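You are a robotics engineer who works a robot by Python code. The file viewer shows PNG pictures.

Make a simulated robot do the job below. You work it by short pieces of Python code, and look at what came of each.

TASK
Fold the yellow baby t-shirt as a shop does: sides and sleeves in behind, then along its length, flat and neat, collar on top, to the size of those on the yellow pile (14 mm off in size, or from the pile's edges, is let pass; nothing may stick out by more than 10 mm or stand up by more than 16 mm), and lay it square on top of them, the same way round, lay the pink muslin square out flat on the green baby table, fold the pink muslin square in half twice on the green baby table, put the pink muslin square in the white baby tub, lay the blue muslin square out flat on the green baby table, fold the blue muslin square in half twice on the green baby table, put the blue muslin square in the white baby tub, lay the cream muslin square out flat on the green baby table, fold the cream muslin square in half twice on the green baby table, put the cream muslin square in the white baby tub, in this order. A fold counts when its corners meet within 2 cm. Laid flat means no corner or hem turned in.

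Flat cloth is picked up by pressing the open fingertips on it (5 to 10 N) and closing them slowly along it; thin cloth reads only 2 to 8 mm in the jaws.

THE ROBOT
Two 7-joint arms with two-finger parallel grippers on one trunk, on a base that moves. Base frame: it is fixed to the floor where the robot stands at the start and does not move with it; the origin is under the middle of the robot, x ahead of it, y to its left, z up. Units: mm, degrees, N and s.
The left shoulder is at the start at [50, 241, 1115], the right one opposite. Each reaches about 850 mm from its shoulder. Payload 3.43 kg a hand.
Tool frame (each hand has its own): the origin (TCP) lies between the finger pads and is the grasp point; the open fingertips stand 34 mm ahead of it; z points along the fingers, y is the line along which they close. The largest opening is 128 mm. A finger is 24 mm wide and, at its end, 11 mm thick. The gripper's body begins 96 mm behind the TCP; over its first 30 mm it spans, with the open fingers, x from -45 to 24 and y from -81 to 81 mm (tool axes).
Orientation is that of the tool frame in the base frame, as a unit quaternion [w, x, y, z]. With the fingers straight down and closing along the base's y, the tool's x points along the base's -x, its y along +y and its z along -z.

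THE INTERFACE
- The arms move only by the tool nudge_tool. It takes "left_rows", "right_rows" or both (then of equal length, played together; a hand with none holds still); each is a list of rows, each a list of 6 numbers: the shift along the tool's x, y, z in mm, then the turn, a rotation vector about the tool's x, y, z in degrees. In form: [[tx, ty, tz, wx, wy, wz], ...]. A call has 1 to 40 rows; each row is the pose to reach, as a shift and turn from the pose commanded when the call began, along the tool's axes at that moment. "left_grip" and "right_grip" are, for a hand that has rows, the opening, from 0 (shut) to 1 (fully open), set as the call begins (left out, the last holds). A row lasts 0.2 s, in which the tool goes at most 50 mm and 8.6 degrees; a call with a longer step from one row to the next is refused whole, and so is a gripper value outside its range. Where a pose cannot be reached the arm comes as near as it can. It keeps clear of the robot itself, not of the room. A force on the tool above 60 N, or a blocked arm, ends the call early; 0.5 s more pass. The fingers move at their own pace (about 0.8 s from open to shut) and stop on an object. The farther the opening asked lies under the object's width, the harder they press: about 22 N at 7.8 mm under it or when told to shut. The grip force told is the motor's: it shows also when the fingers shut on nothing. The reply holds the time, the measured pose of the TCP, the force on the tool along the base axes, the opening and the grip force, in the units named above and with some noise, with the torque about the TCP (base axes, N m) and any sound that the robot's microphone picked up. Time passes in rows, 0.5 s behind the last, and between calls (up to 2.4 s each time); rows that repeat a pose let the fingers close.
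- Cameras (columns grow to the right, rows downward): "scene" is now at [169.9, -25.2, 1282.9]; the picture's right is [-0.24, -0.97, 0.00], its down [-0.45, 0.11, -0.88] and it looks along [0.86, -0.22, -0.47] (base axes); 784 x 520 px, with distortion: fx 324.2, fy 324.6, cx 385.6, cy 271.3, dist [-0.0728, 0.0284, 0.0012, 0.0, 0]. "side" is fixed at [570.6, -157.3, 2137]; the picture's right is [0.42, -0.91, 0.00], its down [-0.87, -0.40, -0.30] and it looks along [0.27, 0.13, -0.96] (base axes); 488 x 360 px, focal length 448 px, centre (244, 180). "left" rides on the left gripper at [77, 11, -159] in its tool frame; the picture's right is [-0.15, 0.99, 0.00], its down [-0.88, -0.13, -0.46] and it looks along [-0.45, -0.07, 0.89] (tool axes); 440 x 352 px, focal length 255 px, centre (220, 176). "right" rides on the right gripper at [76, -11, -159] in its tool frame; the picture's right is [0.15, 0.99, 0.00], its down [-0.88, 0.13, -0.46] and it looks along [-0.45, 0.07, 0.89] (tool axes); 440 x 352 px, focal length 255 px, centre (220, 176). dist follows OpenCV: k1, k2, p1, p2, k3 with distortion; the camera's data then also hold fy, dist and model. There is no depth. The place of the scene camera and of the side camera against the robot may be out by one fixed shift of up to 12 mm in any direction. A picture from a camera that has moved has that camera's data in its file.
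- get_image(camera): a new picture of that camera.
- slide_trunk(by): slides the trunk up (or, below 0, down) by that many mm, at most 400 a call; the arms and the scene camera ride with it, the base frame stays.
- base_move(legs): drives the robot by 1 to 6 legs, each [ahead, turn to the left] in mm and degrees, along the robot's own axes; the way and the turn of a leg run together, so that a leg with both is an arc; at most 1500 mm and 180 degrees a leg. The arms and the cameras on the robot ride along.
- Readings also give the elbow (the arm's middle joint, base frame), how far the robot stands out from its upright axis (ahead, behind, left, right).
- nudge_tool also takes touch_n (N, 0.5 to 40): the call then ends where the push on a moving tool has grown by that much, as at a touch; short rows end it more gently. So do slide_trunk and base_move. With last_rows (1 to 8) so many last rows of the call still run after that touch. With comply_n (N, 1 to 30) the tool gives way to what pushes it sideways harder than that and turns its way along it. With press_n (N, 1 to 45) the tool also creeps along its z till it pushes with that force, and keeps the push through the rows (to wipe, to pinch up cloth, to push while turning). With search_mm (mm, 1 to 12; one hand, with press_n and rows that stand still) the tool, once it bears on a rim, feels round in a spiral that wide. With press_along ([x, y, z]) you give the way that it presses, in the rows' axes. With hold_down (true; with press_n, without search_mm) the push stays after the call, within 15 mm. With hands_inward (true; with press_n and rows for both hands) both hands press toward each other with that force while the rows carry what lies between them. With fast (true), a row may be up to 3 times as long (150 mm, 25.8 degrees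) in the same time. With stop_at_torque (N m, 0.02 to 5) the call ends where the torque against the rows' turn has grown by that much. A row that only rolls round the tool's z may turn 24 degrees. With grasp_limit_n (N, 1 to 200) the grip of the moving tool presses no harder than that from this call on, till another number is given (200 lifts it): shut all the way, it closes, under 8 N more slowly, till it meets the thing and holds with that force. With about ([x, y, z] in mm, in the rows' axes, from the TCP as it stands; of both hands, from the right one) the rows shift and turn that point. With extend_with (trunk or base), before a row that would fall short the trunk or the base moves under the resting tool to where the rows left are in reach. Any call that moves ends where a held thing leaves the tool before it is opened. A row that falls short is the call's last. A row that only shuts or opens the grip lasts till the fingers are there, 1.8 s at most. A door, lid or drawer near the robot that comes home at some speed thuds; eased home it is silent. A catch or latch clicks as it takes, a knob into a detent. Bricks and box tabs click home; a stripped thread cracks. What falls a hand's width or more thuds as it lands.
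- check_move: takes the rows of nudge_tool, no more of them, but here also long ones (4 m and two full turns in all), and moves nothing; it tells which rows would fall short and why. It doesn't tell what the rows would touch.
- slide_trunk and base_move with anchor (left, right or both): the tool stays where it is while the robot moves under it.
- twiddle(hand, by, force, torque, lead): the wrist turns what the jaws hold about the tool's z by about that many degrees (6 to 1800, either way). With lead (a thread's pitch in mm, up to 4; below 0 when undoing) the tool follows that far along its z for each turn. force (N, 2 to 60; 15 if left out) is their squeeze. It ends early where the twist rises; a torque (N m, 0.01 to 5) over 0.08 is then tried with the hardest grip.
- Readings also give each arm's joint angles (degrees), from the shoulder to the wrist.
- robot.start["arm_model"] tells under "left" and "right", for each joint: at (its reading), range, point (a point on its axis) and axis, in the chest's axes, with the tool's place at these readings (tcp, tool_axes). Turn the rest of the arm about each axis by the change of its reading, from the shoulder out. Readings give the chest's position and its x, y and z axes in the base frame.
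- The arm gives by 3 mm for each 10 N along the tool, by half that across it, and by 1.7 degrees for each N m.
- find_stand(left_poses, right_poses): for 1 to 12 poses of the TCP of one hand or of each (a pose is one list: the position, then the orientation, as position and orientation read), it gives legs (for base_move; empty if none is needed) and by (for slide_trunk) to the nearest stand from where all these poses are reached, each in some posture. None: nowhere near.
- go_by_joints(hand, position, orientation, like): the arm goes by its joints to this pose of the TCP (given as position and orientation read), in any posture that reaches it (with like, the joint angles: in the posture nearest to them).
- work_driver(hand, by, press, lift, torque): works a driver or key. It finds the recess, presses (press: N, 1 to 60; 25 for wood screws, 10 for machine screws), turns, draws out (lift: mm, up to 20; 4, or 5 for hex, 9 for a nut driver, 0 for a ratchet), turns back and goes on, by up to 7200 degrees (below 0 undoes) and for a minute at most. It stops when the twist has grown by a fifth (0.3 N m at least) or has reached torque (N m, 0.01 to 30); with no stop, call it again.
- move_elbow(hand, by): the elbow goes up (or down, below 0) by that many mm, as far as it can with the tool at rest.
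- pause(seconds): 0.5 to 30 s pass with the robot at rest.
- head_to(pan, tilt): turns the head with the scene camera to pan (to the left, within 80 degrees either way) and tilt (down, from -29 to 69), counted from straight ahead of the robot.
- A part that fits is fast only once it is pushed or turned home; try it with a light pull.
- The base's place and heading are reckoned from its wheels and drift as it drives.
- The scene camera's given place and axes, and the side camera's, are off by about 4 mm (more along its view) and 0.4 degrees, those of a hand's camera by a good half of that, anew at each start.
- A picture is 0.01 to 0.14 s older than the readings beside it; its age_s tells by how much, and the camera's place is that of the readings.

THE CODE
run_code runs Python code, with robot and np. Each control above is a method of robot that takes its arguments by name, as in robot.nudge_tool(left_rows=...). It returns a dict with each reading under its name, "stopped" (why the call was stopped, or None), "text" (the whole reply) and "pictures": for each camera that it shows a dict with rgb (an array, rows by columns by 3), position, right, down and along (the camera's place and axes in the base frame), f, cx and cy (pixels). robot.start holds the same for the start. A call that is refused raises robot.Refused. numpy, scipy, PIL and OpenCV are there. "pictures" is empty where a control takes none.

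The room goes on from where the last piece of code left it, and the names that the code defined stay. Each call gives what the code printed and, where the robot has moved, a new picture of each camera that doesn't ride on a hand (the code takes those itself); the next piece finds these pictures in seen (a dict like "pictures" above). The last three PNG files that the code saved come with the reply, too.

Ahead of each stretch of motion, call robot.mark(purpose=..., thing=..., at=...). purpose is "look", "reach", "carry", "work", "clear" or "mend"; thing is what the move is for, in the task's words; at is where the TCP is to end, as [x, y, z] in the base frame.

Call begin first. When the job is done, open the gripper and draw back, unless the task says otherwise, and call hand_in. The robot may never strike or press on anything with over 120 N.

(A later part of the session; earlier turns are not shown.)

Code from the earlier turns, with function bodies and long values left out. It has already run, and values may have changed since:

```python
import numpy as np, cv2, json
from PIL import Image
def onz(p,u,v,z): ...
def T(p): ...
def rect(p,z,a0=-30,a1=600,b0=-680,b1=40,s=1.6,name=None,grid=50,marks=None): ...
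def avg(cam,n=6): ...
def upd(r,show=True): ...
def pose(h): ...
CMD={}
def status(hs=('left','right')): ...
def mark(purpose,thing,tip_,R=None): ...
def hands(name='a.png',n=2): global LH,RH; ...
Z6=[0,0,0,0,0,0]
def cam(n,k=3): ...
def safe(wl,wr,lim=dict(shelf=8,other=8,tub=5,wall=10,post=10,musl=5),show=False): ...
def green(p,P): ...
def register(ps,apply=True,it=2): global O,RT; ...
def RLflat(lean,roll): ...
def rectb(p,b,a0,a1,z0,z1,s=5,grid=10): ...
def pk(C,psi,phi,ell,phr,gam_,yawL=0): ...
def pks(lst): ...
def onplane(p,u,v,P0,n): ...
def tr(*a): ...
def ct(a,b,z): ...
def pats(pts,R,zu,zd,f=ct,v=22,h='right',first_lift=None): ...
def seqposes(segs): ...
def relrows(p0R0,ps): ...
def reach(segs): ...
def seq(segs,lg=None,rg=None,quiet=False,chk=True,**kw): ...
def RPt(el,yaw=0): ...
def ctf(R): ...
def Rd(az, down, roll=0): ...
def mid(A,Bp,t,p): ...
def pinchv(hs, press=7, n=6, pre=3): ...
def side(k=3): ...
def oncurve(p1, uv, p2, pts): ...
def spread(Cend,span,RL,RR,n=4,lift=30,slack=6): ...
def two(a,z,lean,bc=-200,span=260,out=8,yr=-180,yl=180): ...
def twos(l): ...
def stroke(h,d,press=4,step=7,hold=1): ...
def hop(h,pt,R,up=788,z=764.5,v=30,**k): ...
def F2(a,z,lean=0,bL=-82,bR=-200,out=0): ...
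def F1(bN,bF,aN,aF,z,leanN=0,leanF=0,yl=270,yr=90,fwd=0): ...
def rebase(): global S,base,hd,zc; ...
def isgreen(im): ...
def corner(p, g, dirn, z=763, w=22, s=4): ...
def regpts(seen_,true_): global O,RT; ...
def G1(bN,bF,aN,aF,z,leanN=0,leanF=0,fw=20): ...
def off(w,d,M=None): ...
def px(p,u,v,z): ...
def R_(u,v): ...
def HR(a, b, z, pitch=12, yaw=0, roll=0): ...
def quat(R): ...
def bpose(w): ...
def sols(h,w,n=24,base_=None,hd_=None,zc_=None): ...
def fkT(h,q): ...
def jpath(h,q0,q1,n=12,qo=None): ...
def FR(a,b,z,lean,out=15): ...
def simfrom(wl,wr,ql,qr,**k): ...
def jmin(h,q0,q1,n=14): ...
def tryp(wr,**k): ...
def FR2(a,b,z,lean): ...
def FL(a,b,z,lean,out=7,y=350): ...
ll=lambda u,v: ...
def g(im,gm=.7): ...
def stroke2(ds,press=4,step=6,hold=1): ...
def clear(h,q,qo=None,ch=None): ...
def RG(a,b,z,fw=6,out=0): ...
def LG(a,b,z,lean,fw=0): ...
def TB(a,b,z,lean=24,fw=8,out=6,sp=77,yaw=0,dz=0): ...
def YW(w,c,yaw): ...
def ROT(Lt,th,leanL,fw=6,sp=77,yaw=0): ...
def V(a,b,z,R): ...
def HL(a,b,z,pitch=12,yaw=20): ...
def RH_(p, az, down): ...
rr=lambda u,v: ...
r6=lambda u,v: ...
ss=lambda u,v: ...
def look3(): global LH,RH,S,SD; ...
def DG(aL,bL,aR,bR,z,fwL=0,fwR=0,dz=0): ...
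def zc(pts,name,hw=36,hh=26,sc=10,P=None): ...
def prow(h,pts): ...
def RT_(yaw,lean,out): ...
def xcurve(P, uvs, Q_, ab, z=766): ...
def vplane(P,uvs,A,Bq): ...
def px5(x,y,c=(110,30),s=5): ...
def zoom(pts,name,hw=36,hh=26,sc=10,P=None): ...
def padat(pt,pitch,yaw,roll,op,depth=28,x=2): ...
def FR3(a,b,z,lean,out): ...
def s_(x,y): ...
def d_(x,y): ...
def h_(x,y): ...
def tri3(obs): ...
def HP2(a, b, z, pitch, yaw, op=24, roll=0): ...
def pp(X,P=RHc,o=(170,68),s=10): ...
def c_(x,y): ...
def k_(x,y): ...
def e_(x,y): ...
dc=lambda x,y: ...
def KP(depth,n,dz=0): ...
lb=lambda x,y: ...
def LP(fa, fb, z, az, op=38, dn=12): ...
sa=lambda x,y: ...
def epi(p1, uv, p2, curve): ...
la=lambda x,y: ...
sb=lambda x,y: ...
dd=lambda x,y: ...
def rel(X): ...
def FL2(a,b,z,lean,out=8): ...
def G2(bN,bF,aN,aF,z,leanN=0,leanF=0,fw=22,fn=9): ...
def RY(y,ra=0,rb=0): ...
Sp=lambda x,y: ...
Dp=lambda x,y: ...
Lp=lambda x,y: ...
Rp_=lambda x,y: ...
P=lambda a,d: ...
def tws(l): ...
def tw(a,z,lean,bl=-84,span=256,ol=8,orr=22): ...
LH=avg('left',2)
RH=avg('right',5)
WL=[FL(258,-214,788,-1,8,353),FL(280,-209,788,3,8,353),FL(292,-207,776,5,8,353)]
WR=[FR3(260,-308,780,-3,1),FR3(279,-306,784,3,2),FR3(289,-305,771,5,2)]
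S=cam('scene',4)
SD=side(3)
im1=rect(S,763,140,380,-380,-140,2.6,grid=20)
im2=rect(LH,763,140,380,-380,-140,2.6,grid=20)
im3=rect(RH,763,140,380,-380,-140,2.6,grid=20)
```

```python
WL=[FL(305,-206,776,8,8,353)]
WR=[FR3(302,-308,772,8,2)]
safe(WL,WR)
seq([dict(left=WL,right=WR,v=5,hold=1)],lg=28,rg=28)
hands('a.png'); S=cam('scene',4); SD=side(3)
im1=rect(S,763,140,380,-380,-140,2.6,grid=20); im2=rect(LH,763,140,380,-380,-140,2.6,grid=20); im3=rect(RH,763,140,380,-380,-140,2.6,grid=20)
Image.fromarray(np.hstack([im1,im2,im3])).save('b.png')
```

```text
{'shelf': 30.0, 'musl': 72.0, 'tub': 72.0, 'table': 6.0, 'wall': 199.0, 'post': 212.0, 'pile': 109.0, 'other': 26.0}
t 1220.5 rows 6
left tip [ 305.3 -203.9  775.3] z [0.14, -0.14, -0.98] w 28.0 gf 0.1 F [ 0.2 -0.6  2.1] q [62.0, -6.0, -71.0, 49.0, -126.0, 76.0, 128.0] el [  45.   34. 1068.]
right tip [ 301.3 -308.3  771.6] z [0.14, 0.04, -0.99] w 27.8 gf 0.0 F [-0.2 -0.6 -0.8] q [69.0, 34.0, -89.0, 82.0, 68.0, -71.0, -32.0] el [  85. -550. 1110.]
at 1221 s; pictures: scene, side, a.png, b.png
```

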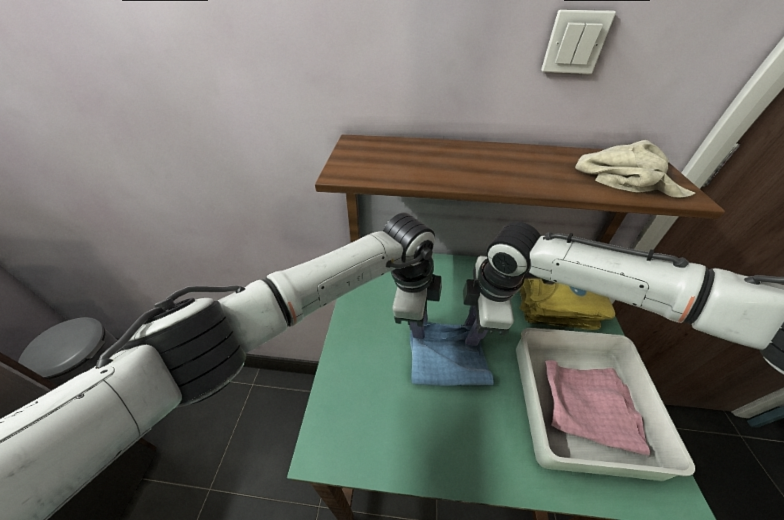

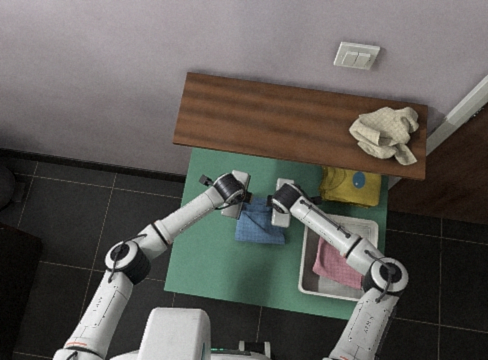

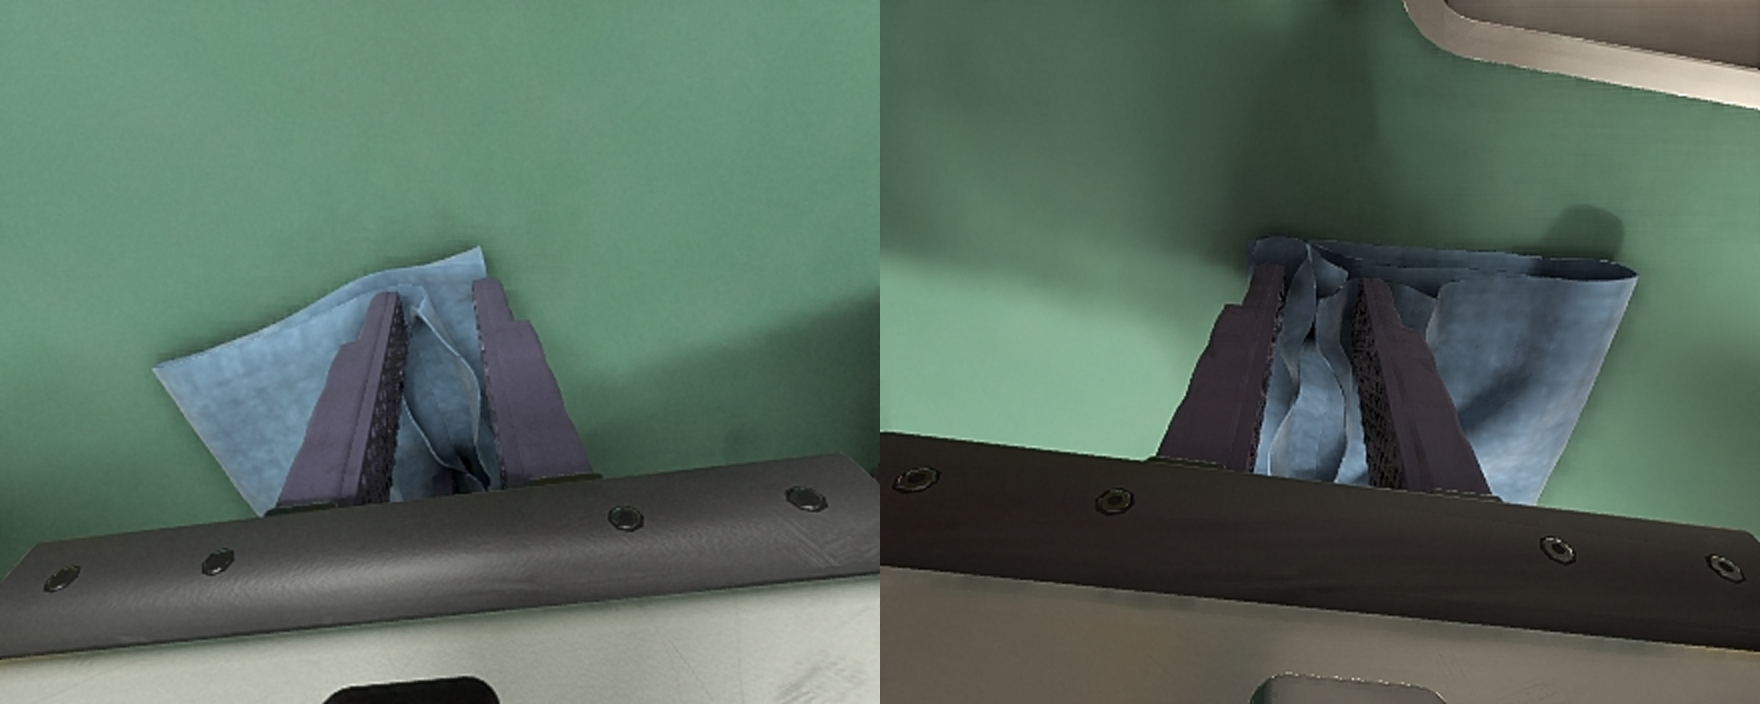

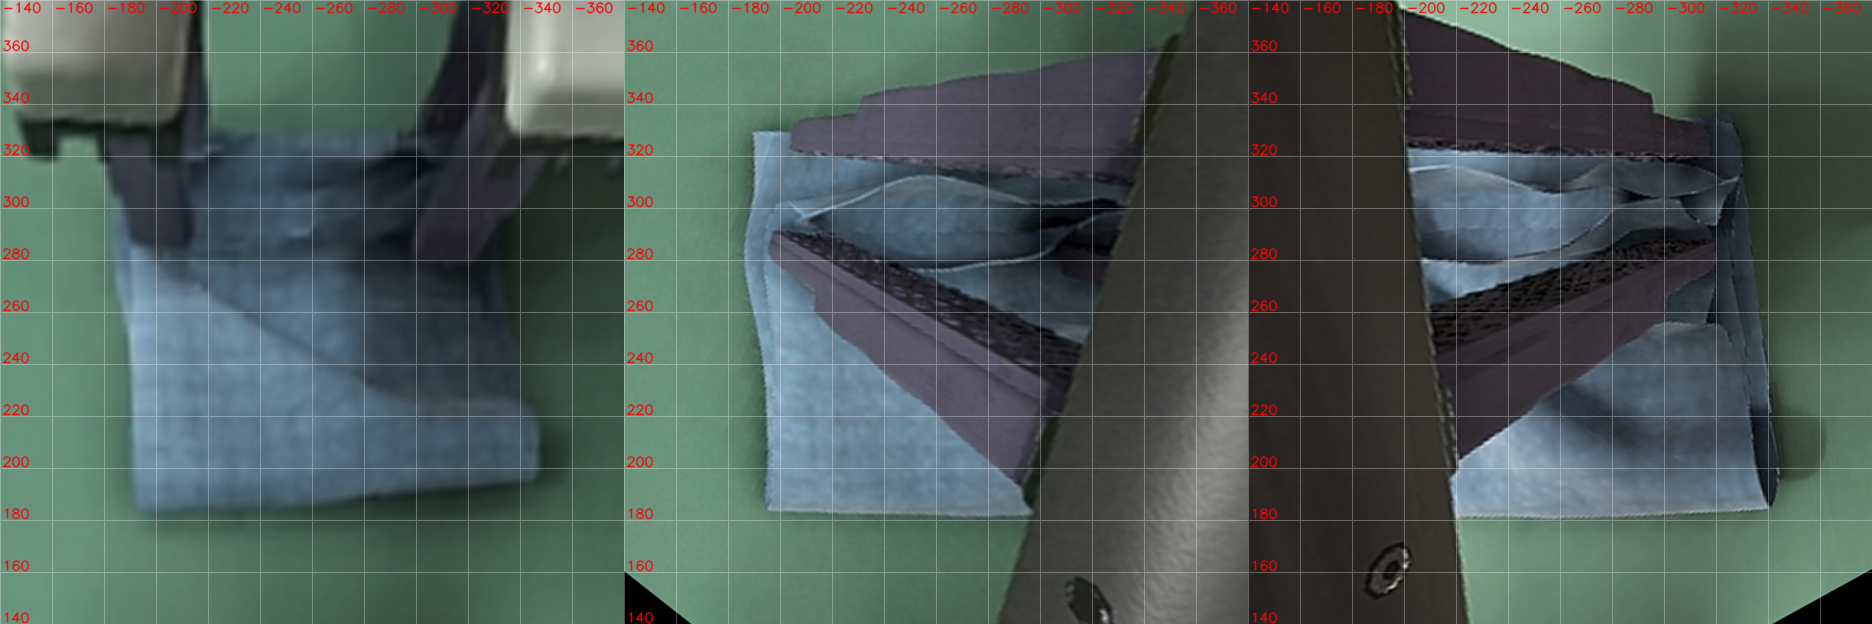

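```python
WL=[FL(325,-205,773.5,12,8,353),FL(348,-205,774,16,8,353),FL(354,-203,786,17,8,353),FL(335,-196,815,15,8,353)]
WR=[FR3(322,-311,770,12,2),FR3(347,-313,770,16,2),FR3(354,-314,783,17,2),FR3(335,-318,812,15,2)]
safe(WL,WR)
seq([dict(left=WL[:2],right=WR[:2],v=8),dict(left=WL[2:],right=WR[2:],v=14)])
hands('a.png'); S=cam('scene',4); SD=side(3)
im1=rect(S,763,140,380,-380,-140,2.6,grid=20); im2=rect(LH,763,140,380,-380,-140,2.6,grid=20); im3=rect(RH,763,140,380,-380,-140,2.6,grid=20)
Image.fromarray(np.hstack([im1,im2,im3])).save('b.png')
```

```text
{'shelf': 24.0, 'musl': 64.0, 'tub': 67.0, 'table': 2.0, 'wall': 172.0, 'post': 190.0, 'pile': 98.0, 'other': 31.0}
t 1223.8 rows 14
left tip [ 334.9 -196.   814.5] z [0.26, -0.14, -0.96] w 28.0 gf 0.0 F [-0.7 -0.5  1.4] q [64.0, -3.0, -71.0, 56.0, -128.0, 75.0, 131.0] el [  52.   53. 1079.]
right tip [ 334.5 -318.   812. ] z [0.26, 0.03, -0.96] w 27.8 gf 0.1 F [-0.3  0.1 -0.7] q [72.0, 36.0, -89.0, 86.0, 64.0, -71.0, -31.0] el [  86. -562. 1129.]
at 1224 s; pictures: scene, side, a.png, b.png
```

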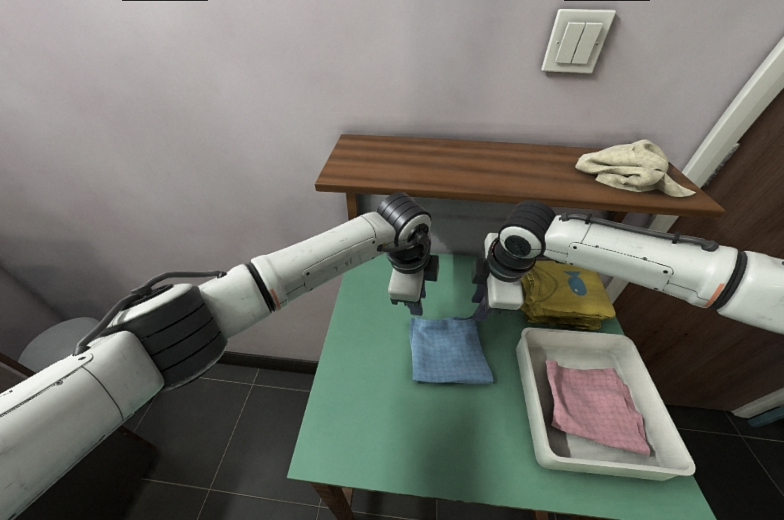

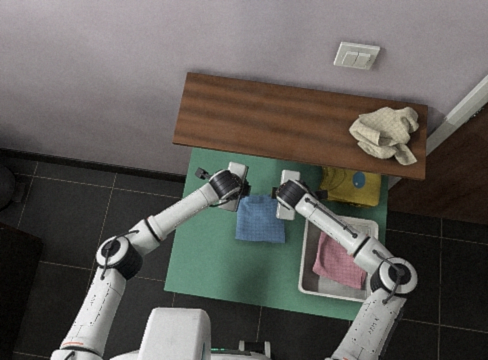

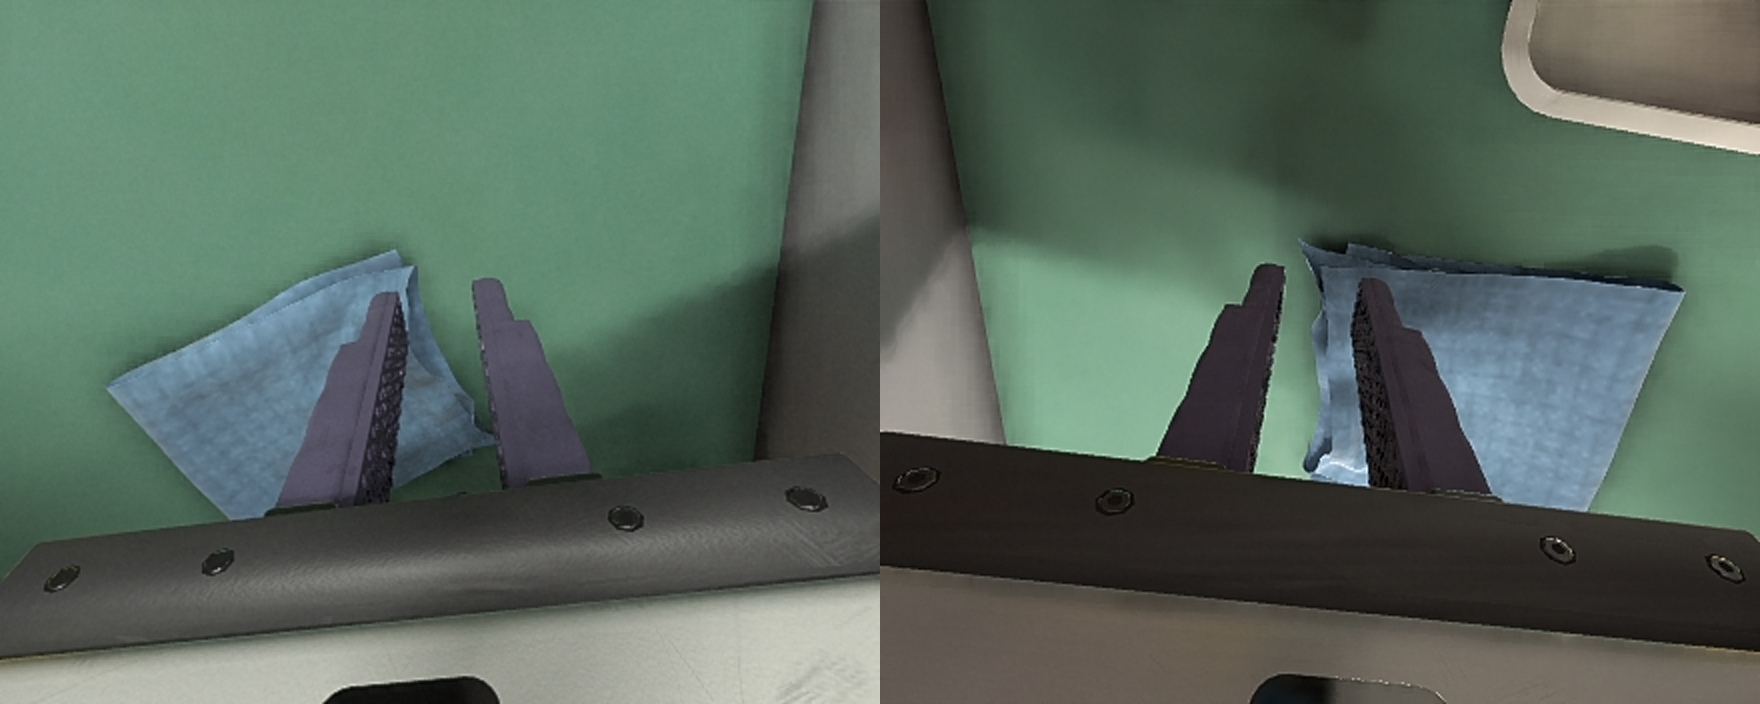

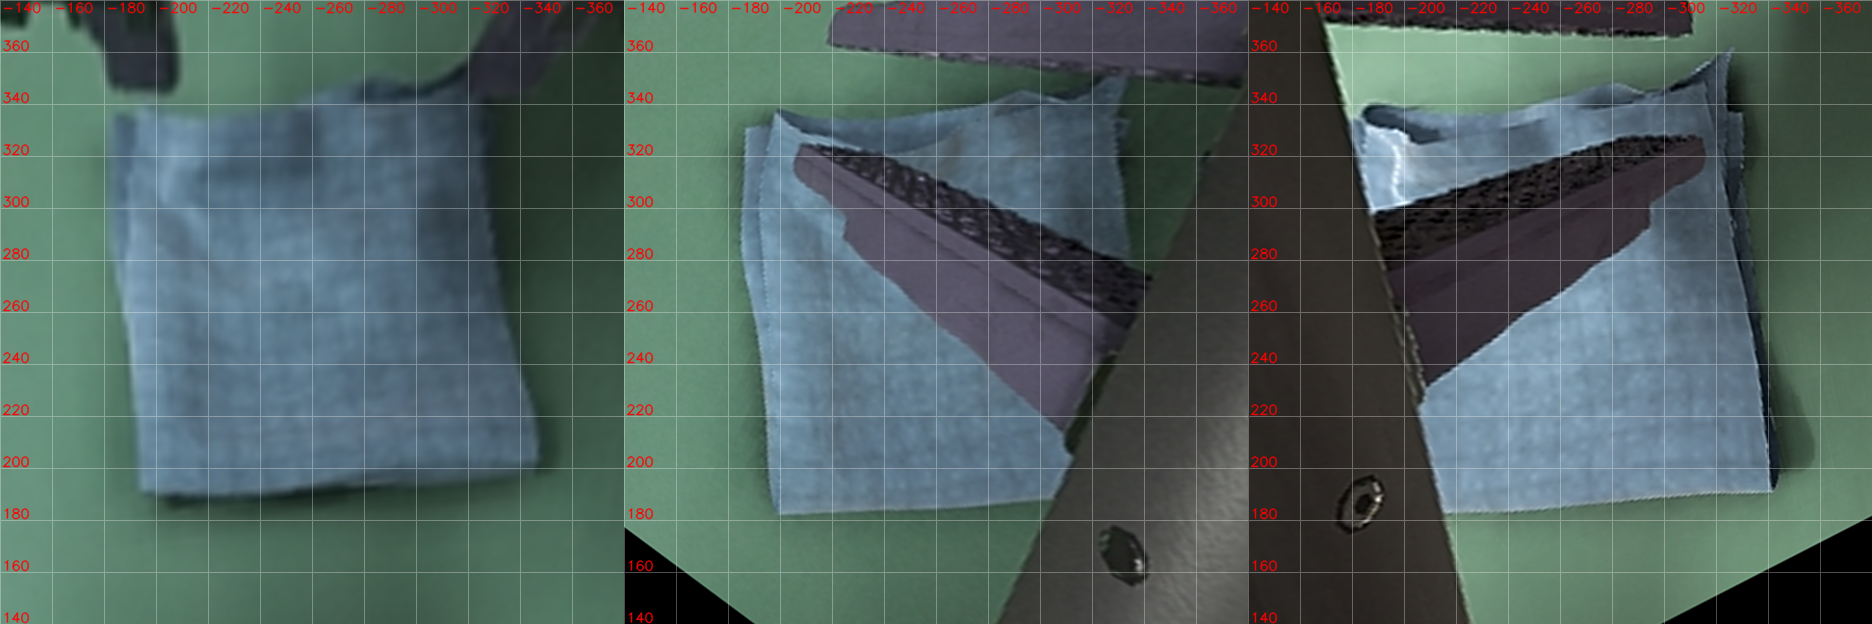

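```python
LH=avg('left',6); RH=avg('right',6); S=cam('scene',6)
def zz(p,x0,y0,w,h,k,gam=0.7,top=220):
    z=p['rgb'][y0:y0+h,x0:x0+w].astype(float); z=np.clip((z/top).clip(0,1)**gam*255,0,255).astype(np.uint8)
    im=cv2.resize(z,None,fx=k,fy=k,interpolation=cv2.INTER_CUBIC)
    for x in range((x0//10+1)*10,x0+w,10): cv2.line(im,((x-x0)*k,0),((x-x0)*k,8),(255,0,0),1); cv2.putText(im,str(x),((x-x0)*k+2,20),0,.45,(255,0,0),1)
    for y in range((y0//10+1)*10,y0+h,10): cv2.line(im,(0,(y-y0)*k),(8,(y-y0)*k),(255,0,0),1); cv2.putText(im,str(y),(10,(y-y0)*k+4),0,.45,(255,0,0),1)
    return im
Image.fromarray(np.hstack([zz(LH,215,195,45,45,13),zz(RH,203,112,45,45,13),zz(S,450,300,45,45,13)])).save('a.png')
```

```text
at 1224 s; pictures: a.png
```

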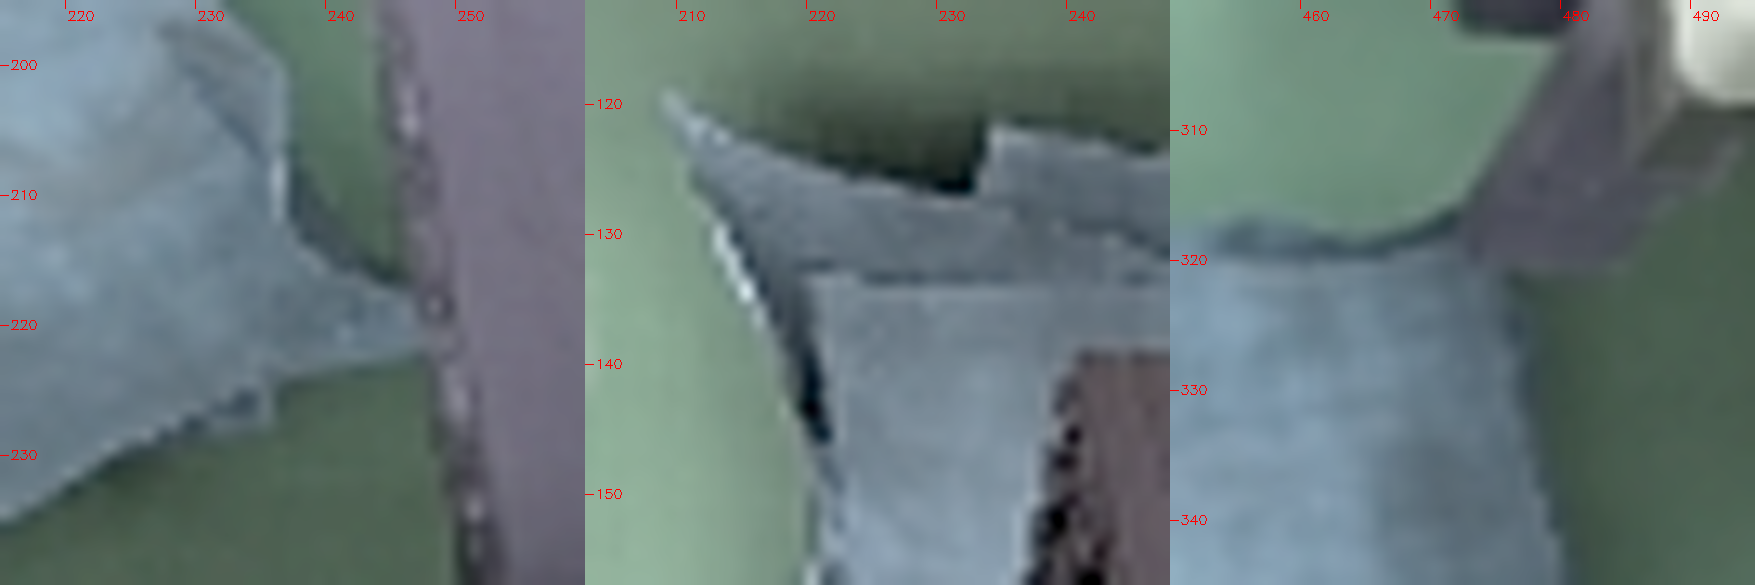

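```python
for uv in [(251,221),(254,221),(257,221)]: print('third',tri3([(LH,uv),(RH,(209,119))]))
print('second',tri3([(LH,(236,227.7)),(RH,(234,121.5))]))
for z in (764,770,776):
    print(z,[T(onz(RH,*uv,z)).round(1)[:2].tolist() for uv in [(209,119),(220.3,133.3),(234,121.5),(235,128)]])
r1=FR3(298,-323,790,-1,1); r2=FR3(298,-323,763,-1,1)
try: safe([FL(300,-150,840,8,8,353),FL(250,-100,860,3,8,353)],[r1,r2],show=True)
except Exception as e: print(e)
```

```text
third (array([ 356.9, -329. ,  769. ]), [3.2, 3.2])
third (array([ 358.5, -329.3,  770.1]), [1.4, 1.4])
third (array([ 360. , -329.6,  771.3]), [0.4, 0.4])
second (array([ 334.8, -331.2,  766.5]), [1.5, 1.5])
764 [[361.6, -327.4], [348.2, -315.8], [336.8, -330.5], [334.7, -324.5]]
770 [[360.0, -329.3], [346.9, -318.0], [335.7, -332.3], [333.7, -326.4]]
776 [[358.3, -331.1], [345.6, -320.1], [334.7, -334.0], [332.7, -328.3]]
0 0.0 e 0.0 0.0 [  75   -1  -91   56 -110   65  136] [ 70  36 -84  86  62 -73 -32] [26, 66, 67, 44, 186, 199, 98, 48]
0 1.0 e 0.0 0.0 [  79    8  -93   66 -100   71  136] [ 73  31 -89  73  79 -78 -41] [-3, 33, 57, 27, 187, 193, 95, 95]
1 1.0 e 0.0 0.0 [ 84  19 -95  81 -93  73 139] [ 69  30 -87  70  76 -77 -43] [0, 40, 57, 0, 187, 218, 95, 150]
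{'shelf': -3.0, 'musl': 33.0, 'tub': 57.0, 'table': 0.0, 'wall': 186.0, 'post': 193.0, 'pile': 95.0, 'other': 48.0}
0 0.0 e 0.0 0.0 [  75   -1  -91   56 -110   65  136] [ 70  36 -84  86  62 -73 -32] [26, 66, 67, 44, 186, 199, 98, 48]
0 1.0 e 0.0 0.0 [  79    8  -93   66 -100   71  136] [ 73  31 -89  73  79 -78 -41] [-3, 33, 57, 27, 187, 193, 95, 95]
1 1.0 e 0.0 0.0 [ 84  19 -95  81 -93  73 139] [ 69  30 -87  70  76 -77 -43] [0, 40, 57, 0, 187, 218, 95, 150]
{'shelf': -3.0, 'musl': 33.0, 'tub': 57.0, 'table': 0.0, 'wall': 186.0, 'post': 193.0, 'pile': 95.0, 'other': 48.0}
clearance ['shelf']
at 1224 s; pictures: none, as the robot has not moved
```

```python
WL=[FL(320,-235,808,12,25,353),FL(303,-292,790,8,40,353),FL(302,-300,775.5,8,40,353)]
WR=[FR3(345,-320,805,15,3),FR3(353,-321,785,15.5,3),FR3(353,-321,768.5,15.5,3)]
WL2=[FL(302,-300,775.5,8,40,353),FL(270,-312,775.5,5,40,353),FL(222,-318,776,2,40,353),FL(212,-300,810,2,36,353)]
r2=FR3(338,-321,766,15.5,3)
try: safe(WL+WL2,WR+[r2]*4,show=True)
except Exception as e: print(e)
print(reach([dict(left=WL,right=WR,v=16),dict(left=WL2,v=16)]))
```

```text
0 0.0 e 0.0 0.0 [  75   -1  -91   56 -110   65  136] [ 70  36 -84  86  62 -73 -32] [26, 66, 67, 44, 186, 199, 98, 48]
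0 1.0 e 0.0 0.0 [ 70   3 -87  57 -98  55 125] [ 68  36 -82  83  62 -71 -35] [18, 58, 70, 36, 179, 198, 96, 61]
1 1.0 e 0.0 0.0 [ 64  -1 -84  47 -81  48 107] [ 64  34 -80  79  60 -70 -37] [19, 57, 74, 16, 172, 204, 95, 26]
2 1.0 e 0.0 0.0 [ 62  -3 -84  43 -80  47 104] [ 62  33 -78  77  58 -69 -38] [22, 62, 62, 1, 172, 206, 95, 21]
3 1.0 e 0.0 0.0 [ 62  -3 -84  43 -80  47 104] [ 61  35 -79  81  57 -69 -35] [37, 77, 60, 0, 187, 206, 95, 20]
4 1.0 e 0.0 0.0 [ 61  -1 -85  51 -84  47 113] [ 61  35 -79  81  57 -69 -35] [37, 77, 60, 0, 187, 234, 95, 25]
5 1.0 e 0.0 0.0 [ 59   4 -85  64 -91  47 125] [ 61  35 -79  81  57 -69 -35] [37, 77, 60, 0, 187, 276, 95, 24]
6 1.0 e 0.0 0.0 [ 62   8 -84  74 -98  54 135] [ 61  35 -79  81  57 -69 -35] [37, 77, 60, 0, 187, 285, 95, 31]
{'shelf': 18.0, 'musl': 57.0, 'tub': 60.0, 'table': 0.0, 'wall': 172.0, 'post': 198.0, 'pile': 95.0, 'other': 17.0}
(20, 'every row is in reach')
at 1224 s; pictures: scene, side
```

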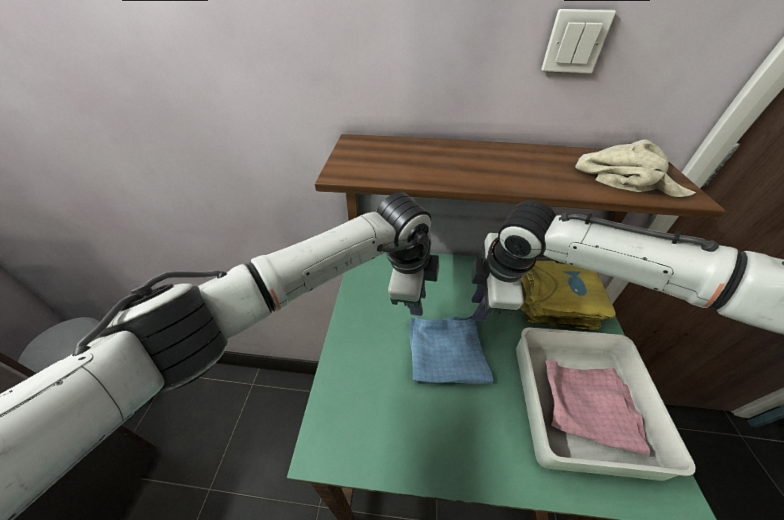

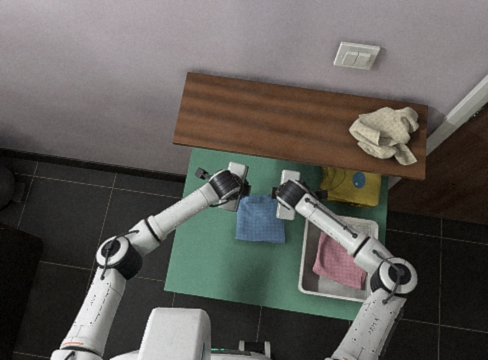

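```python
WR=[FR3(341,-320,800,15,3),FR3(346,-322,779,15.5,3),FR3(353,-322,768,15.5,3)]
mark('mend','blue muslin square',WR[-1][0],WR[-1][1])
seq([dict(left=WL,right=WR,v=16)],lg=0,rg=0)
hands('a.png'); S=cam('scene',4)
im1=rect(S,765,240,380,-370,-250,5,grid=20); im2=rect(LH,765,240,380,-370,-250,5,grid=20); im3=rect(RH,765,240,380,-370,-250,5,grid=20)
Image.fromarray(np.hstack([im1,im2,im3])).save('b.png')
```

```text
t 1226.2 rows 10
left tip [ 301.7 -300.5  775.1] z [0.11, -0.64, -0.76] w 0.0 gf 17.0 F [-0.4  0.4  0.6] q [53.0, -6.0, -58.0, 43.0, -107.0, 57.0, 104.0] el [  22.   33. 1029.]
right tip [ 351.9 -322.4  767.6] z [0.27, 0.05, -0.96] w 0.0 gf 17.4 F [-1.  -0.2 -1. ] q [68.0, 34.0, -89.0, 77.0, 63.0, -64.0, -35.0] el [  84. -550. 1108.]
at 1226 s; pictures: scene, side, a.png, b.png
```

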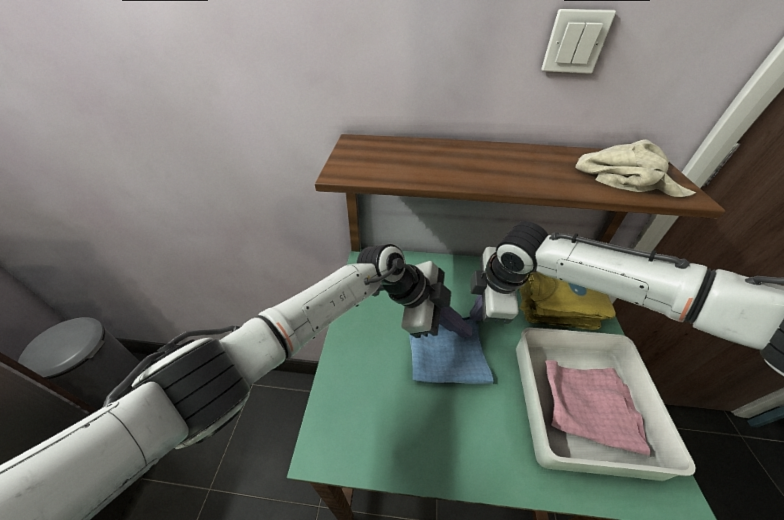

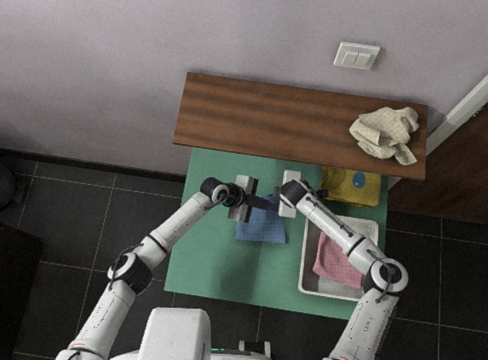

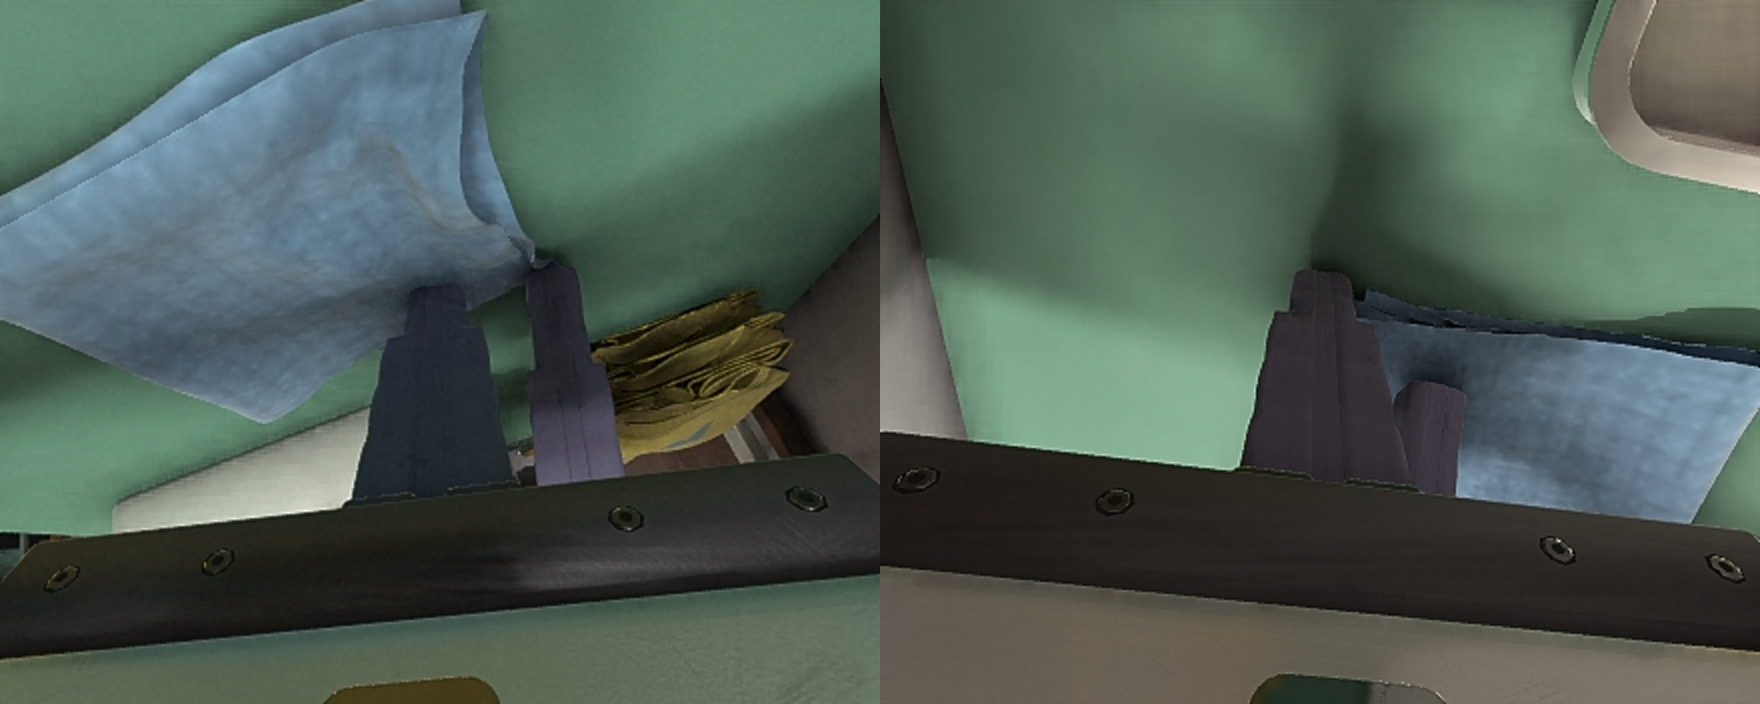

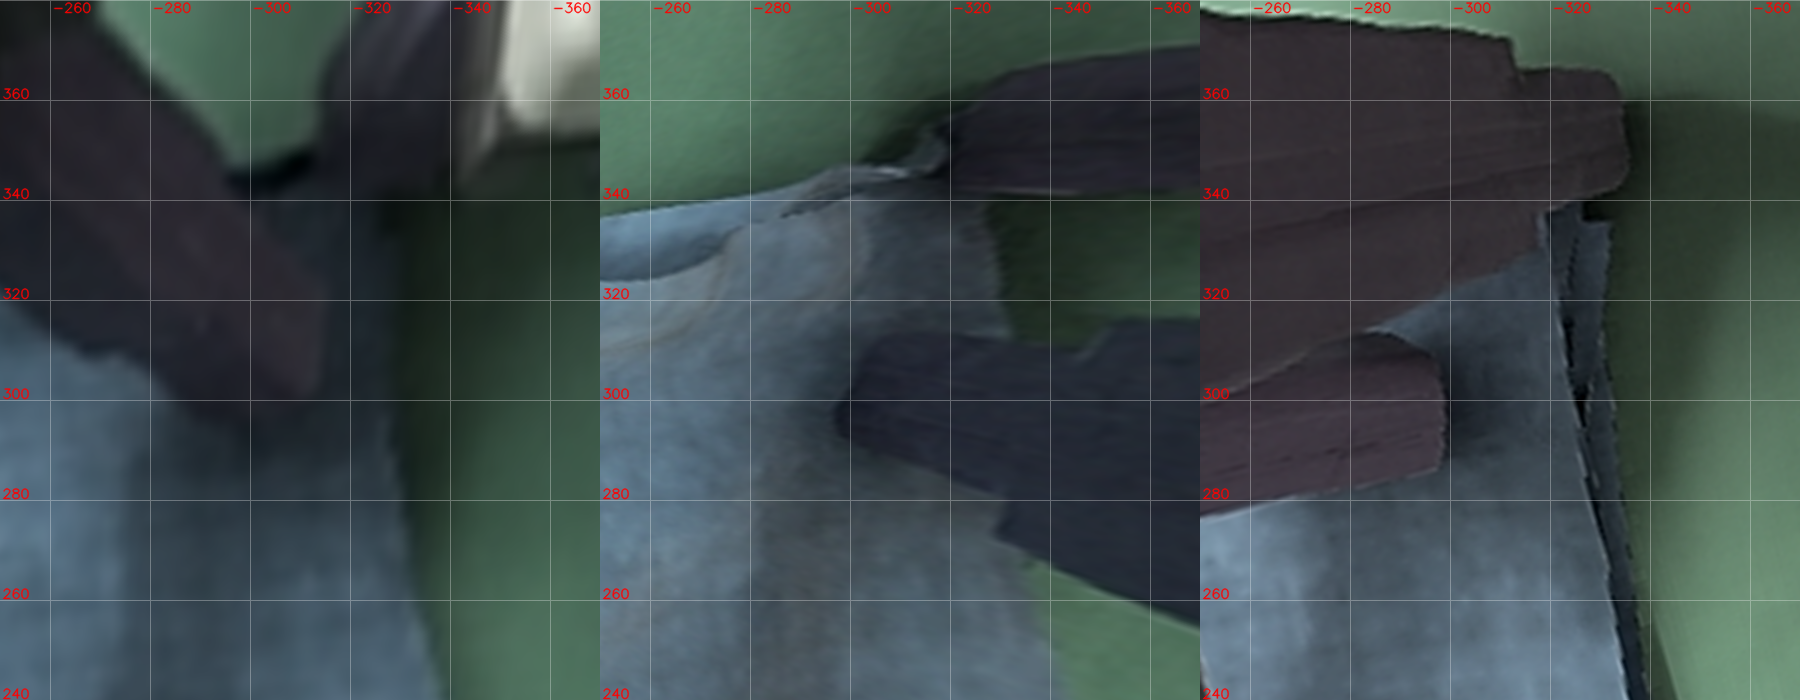

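```python
p,R=pose('right'); dn=R.T@np.array([0,0,-1.]); s=R.T@np.array([-15,1,0.])
rows=[Z6]*4+[[float(x) for x in s*t]+[0,0,0] for t in (.2,.4,.6,.8,1,1)]
r=upd(robot.nudge_tool(right_rows=rows,press_n=5,press_along=[float(round(x,3)) for x in dn],hold_down=True)); CMD['right']=None; status(['right'])
hands('a.png')
seq([dict(left=WL2[1:3],v=12)])
status(['right'])
hands('c.png'); S=cam('scene',4)
im1=rect(S,765,170,380,-370,-250,4,grid=20); im2=rect(LH,765,170,380,-370,-250,4,grid=20); im3=rect(RH,765,170,380,-370,-250,4,grid=20)
Image.fromarray(np.hstack([im1,im2,im3])).save('b.png')
```

```text
right tip [ 341.2 -320.7  764.5] z [0.28, 0.06, -0.96] w 0.0 gf 16.8 F [ 3.  -0.1  4.6] q [67.0, 35.0, -89.0, 81.0, 61.0, -64.0, -32.0] el [  80. -558. 1105.]
['right_still pressing with: 5']
t 1230.5 rows 9
left tip [ 221.9 -318.2  776. ] z [0.03, -0.64, -0.77] w 0.0 gf 17.0 F [-0.2  1.3  0.7] q [46.0, 0.0, -62.0, 64.0, -112.0, 61.0, 122.0] el [ -1.  65. 998.]
right tip [ 341.1 -320.8  764.6] z [0.28, 0.06, -0.96] w 0.0 gf 17.5 F [3.  0.2 4.5] q [67.0, 35.0, -89.0, 81.0, 61.0, -64.0, -33.0] el [  80. -558. 1105.]
at 1231 s; pictures: scene, side, a.png, c.png, b.png
```

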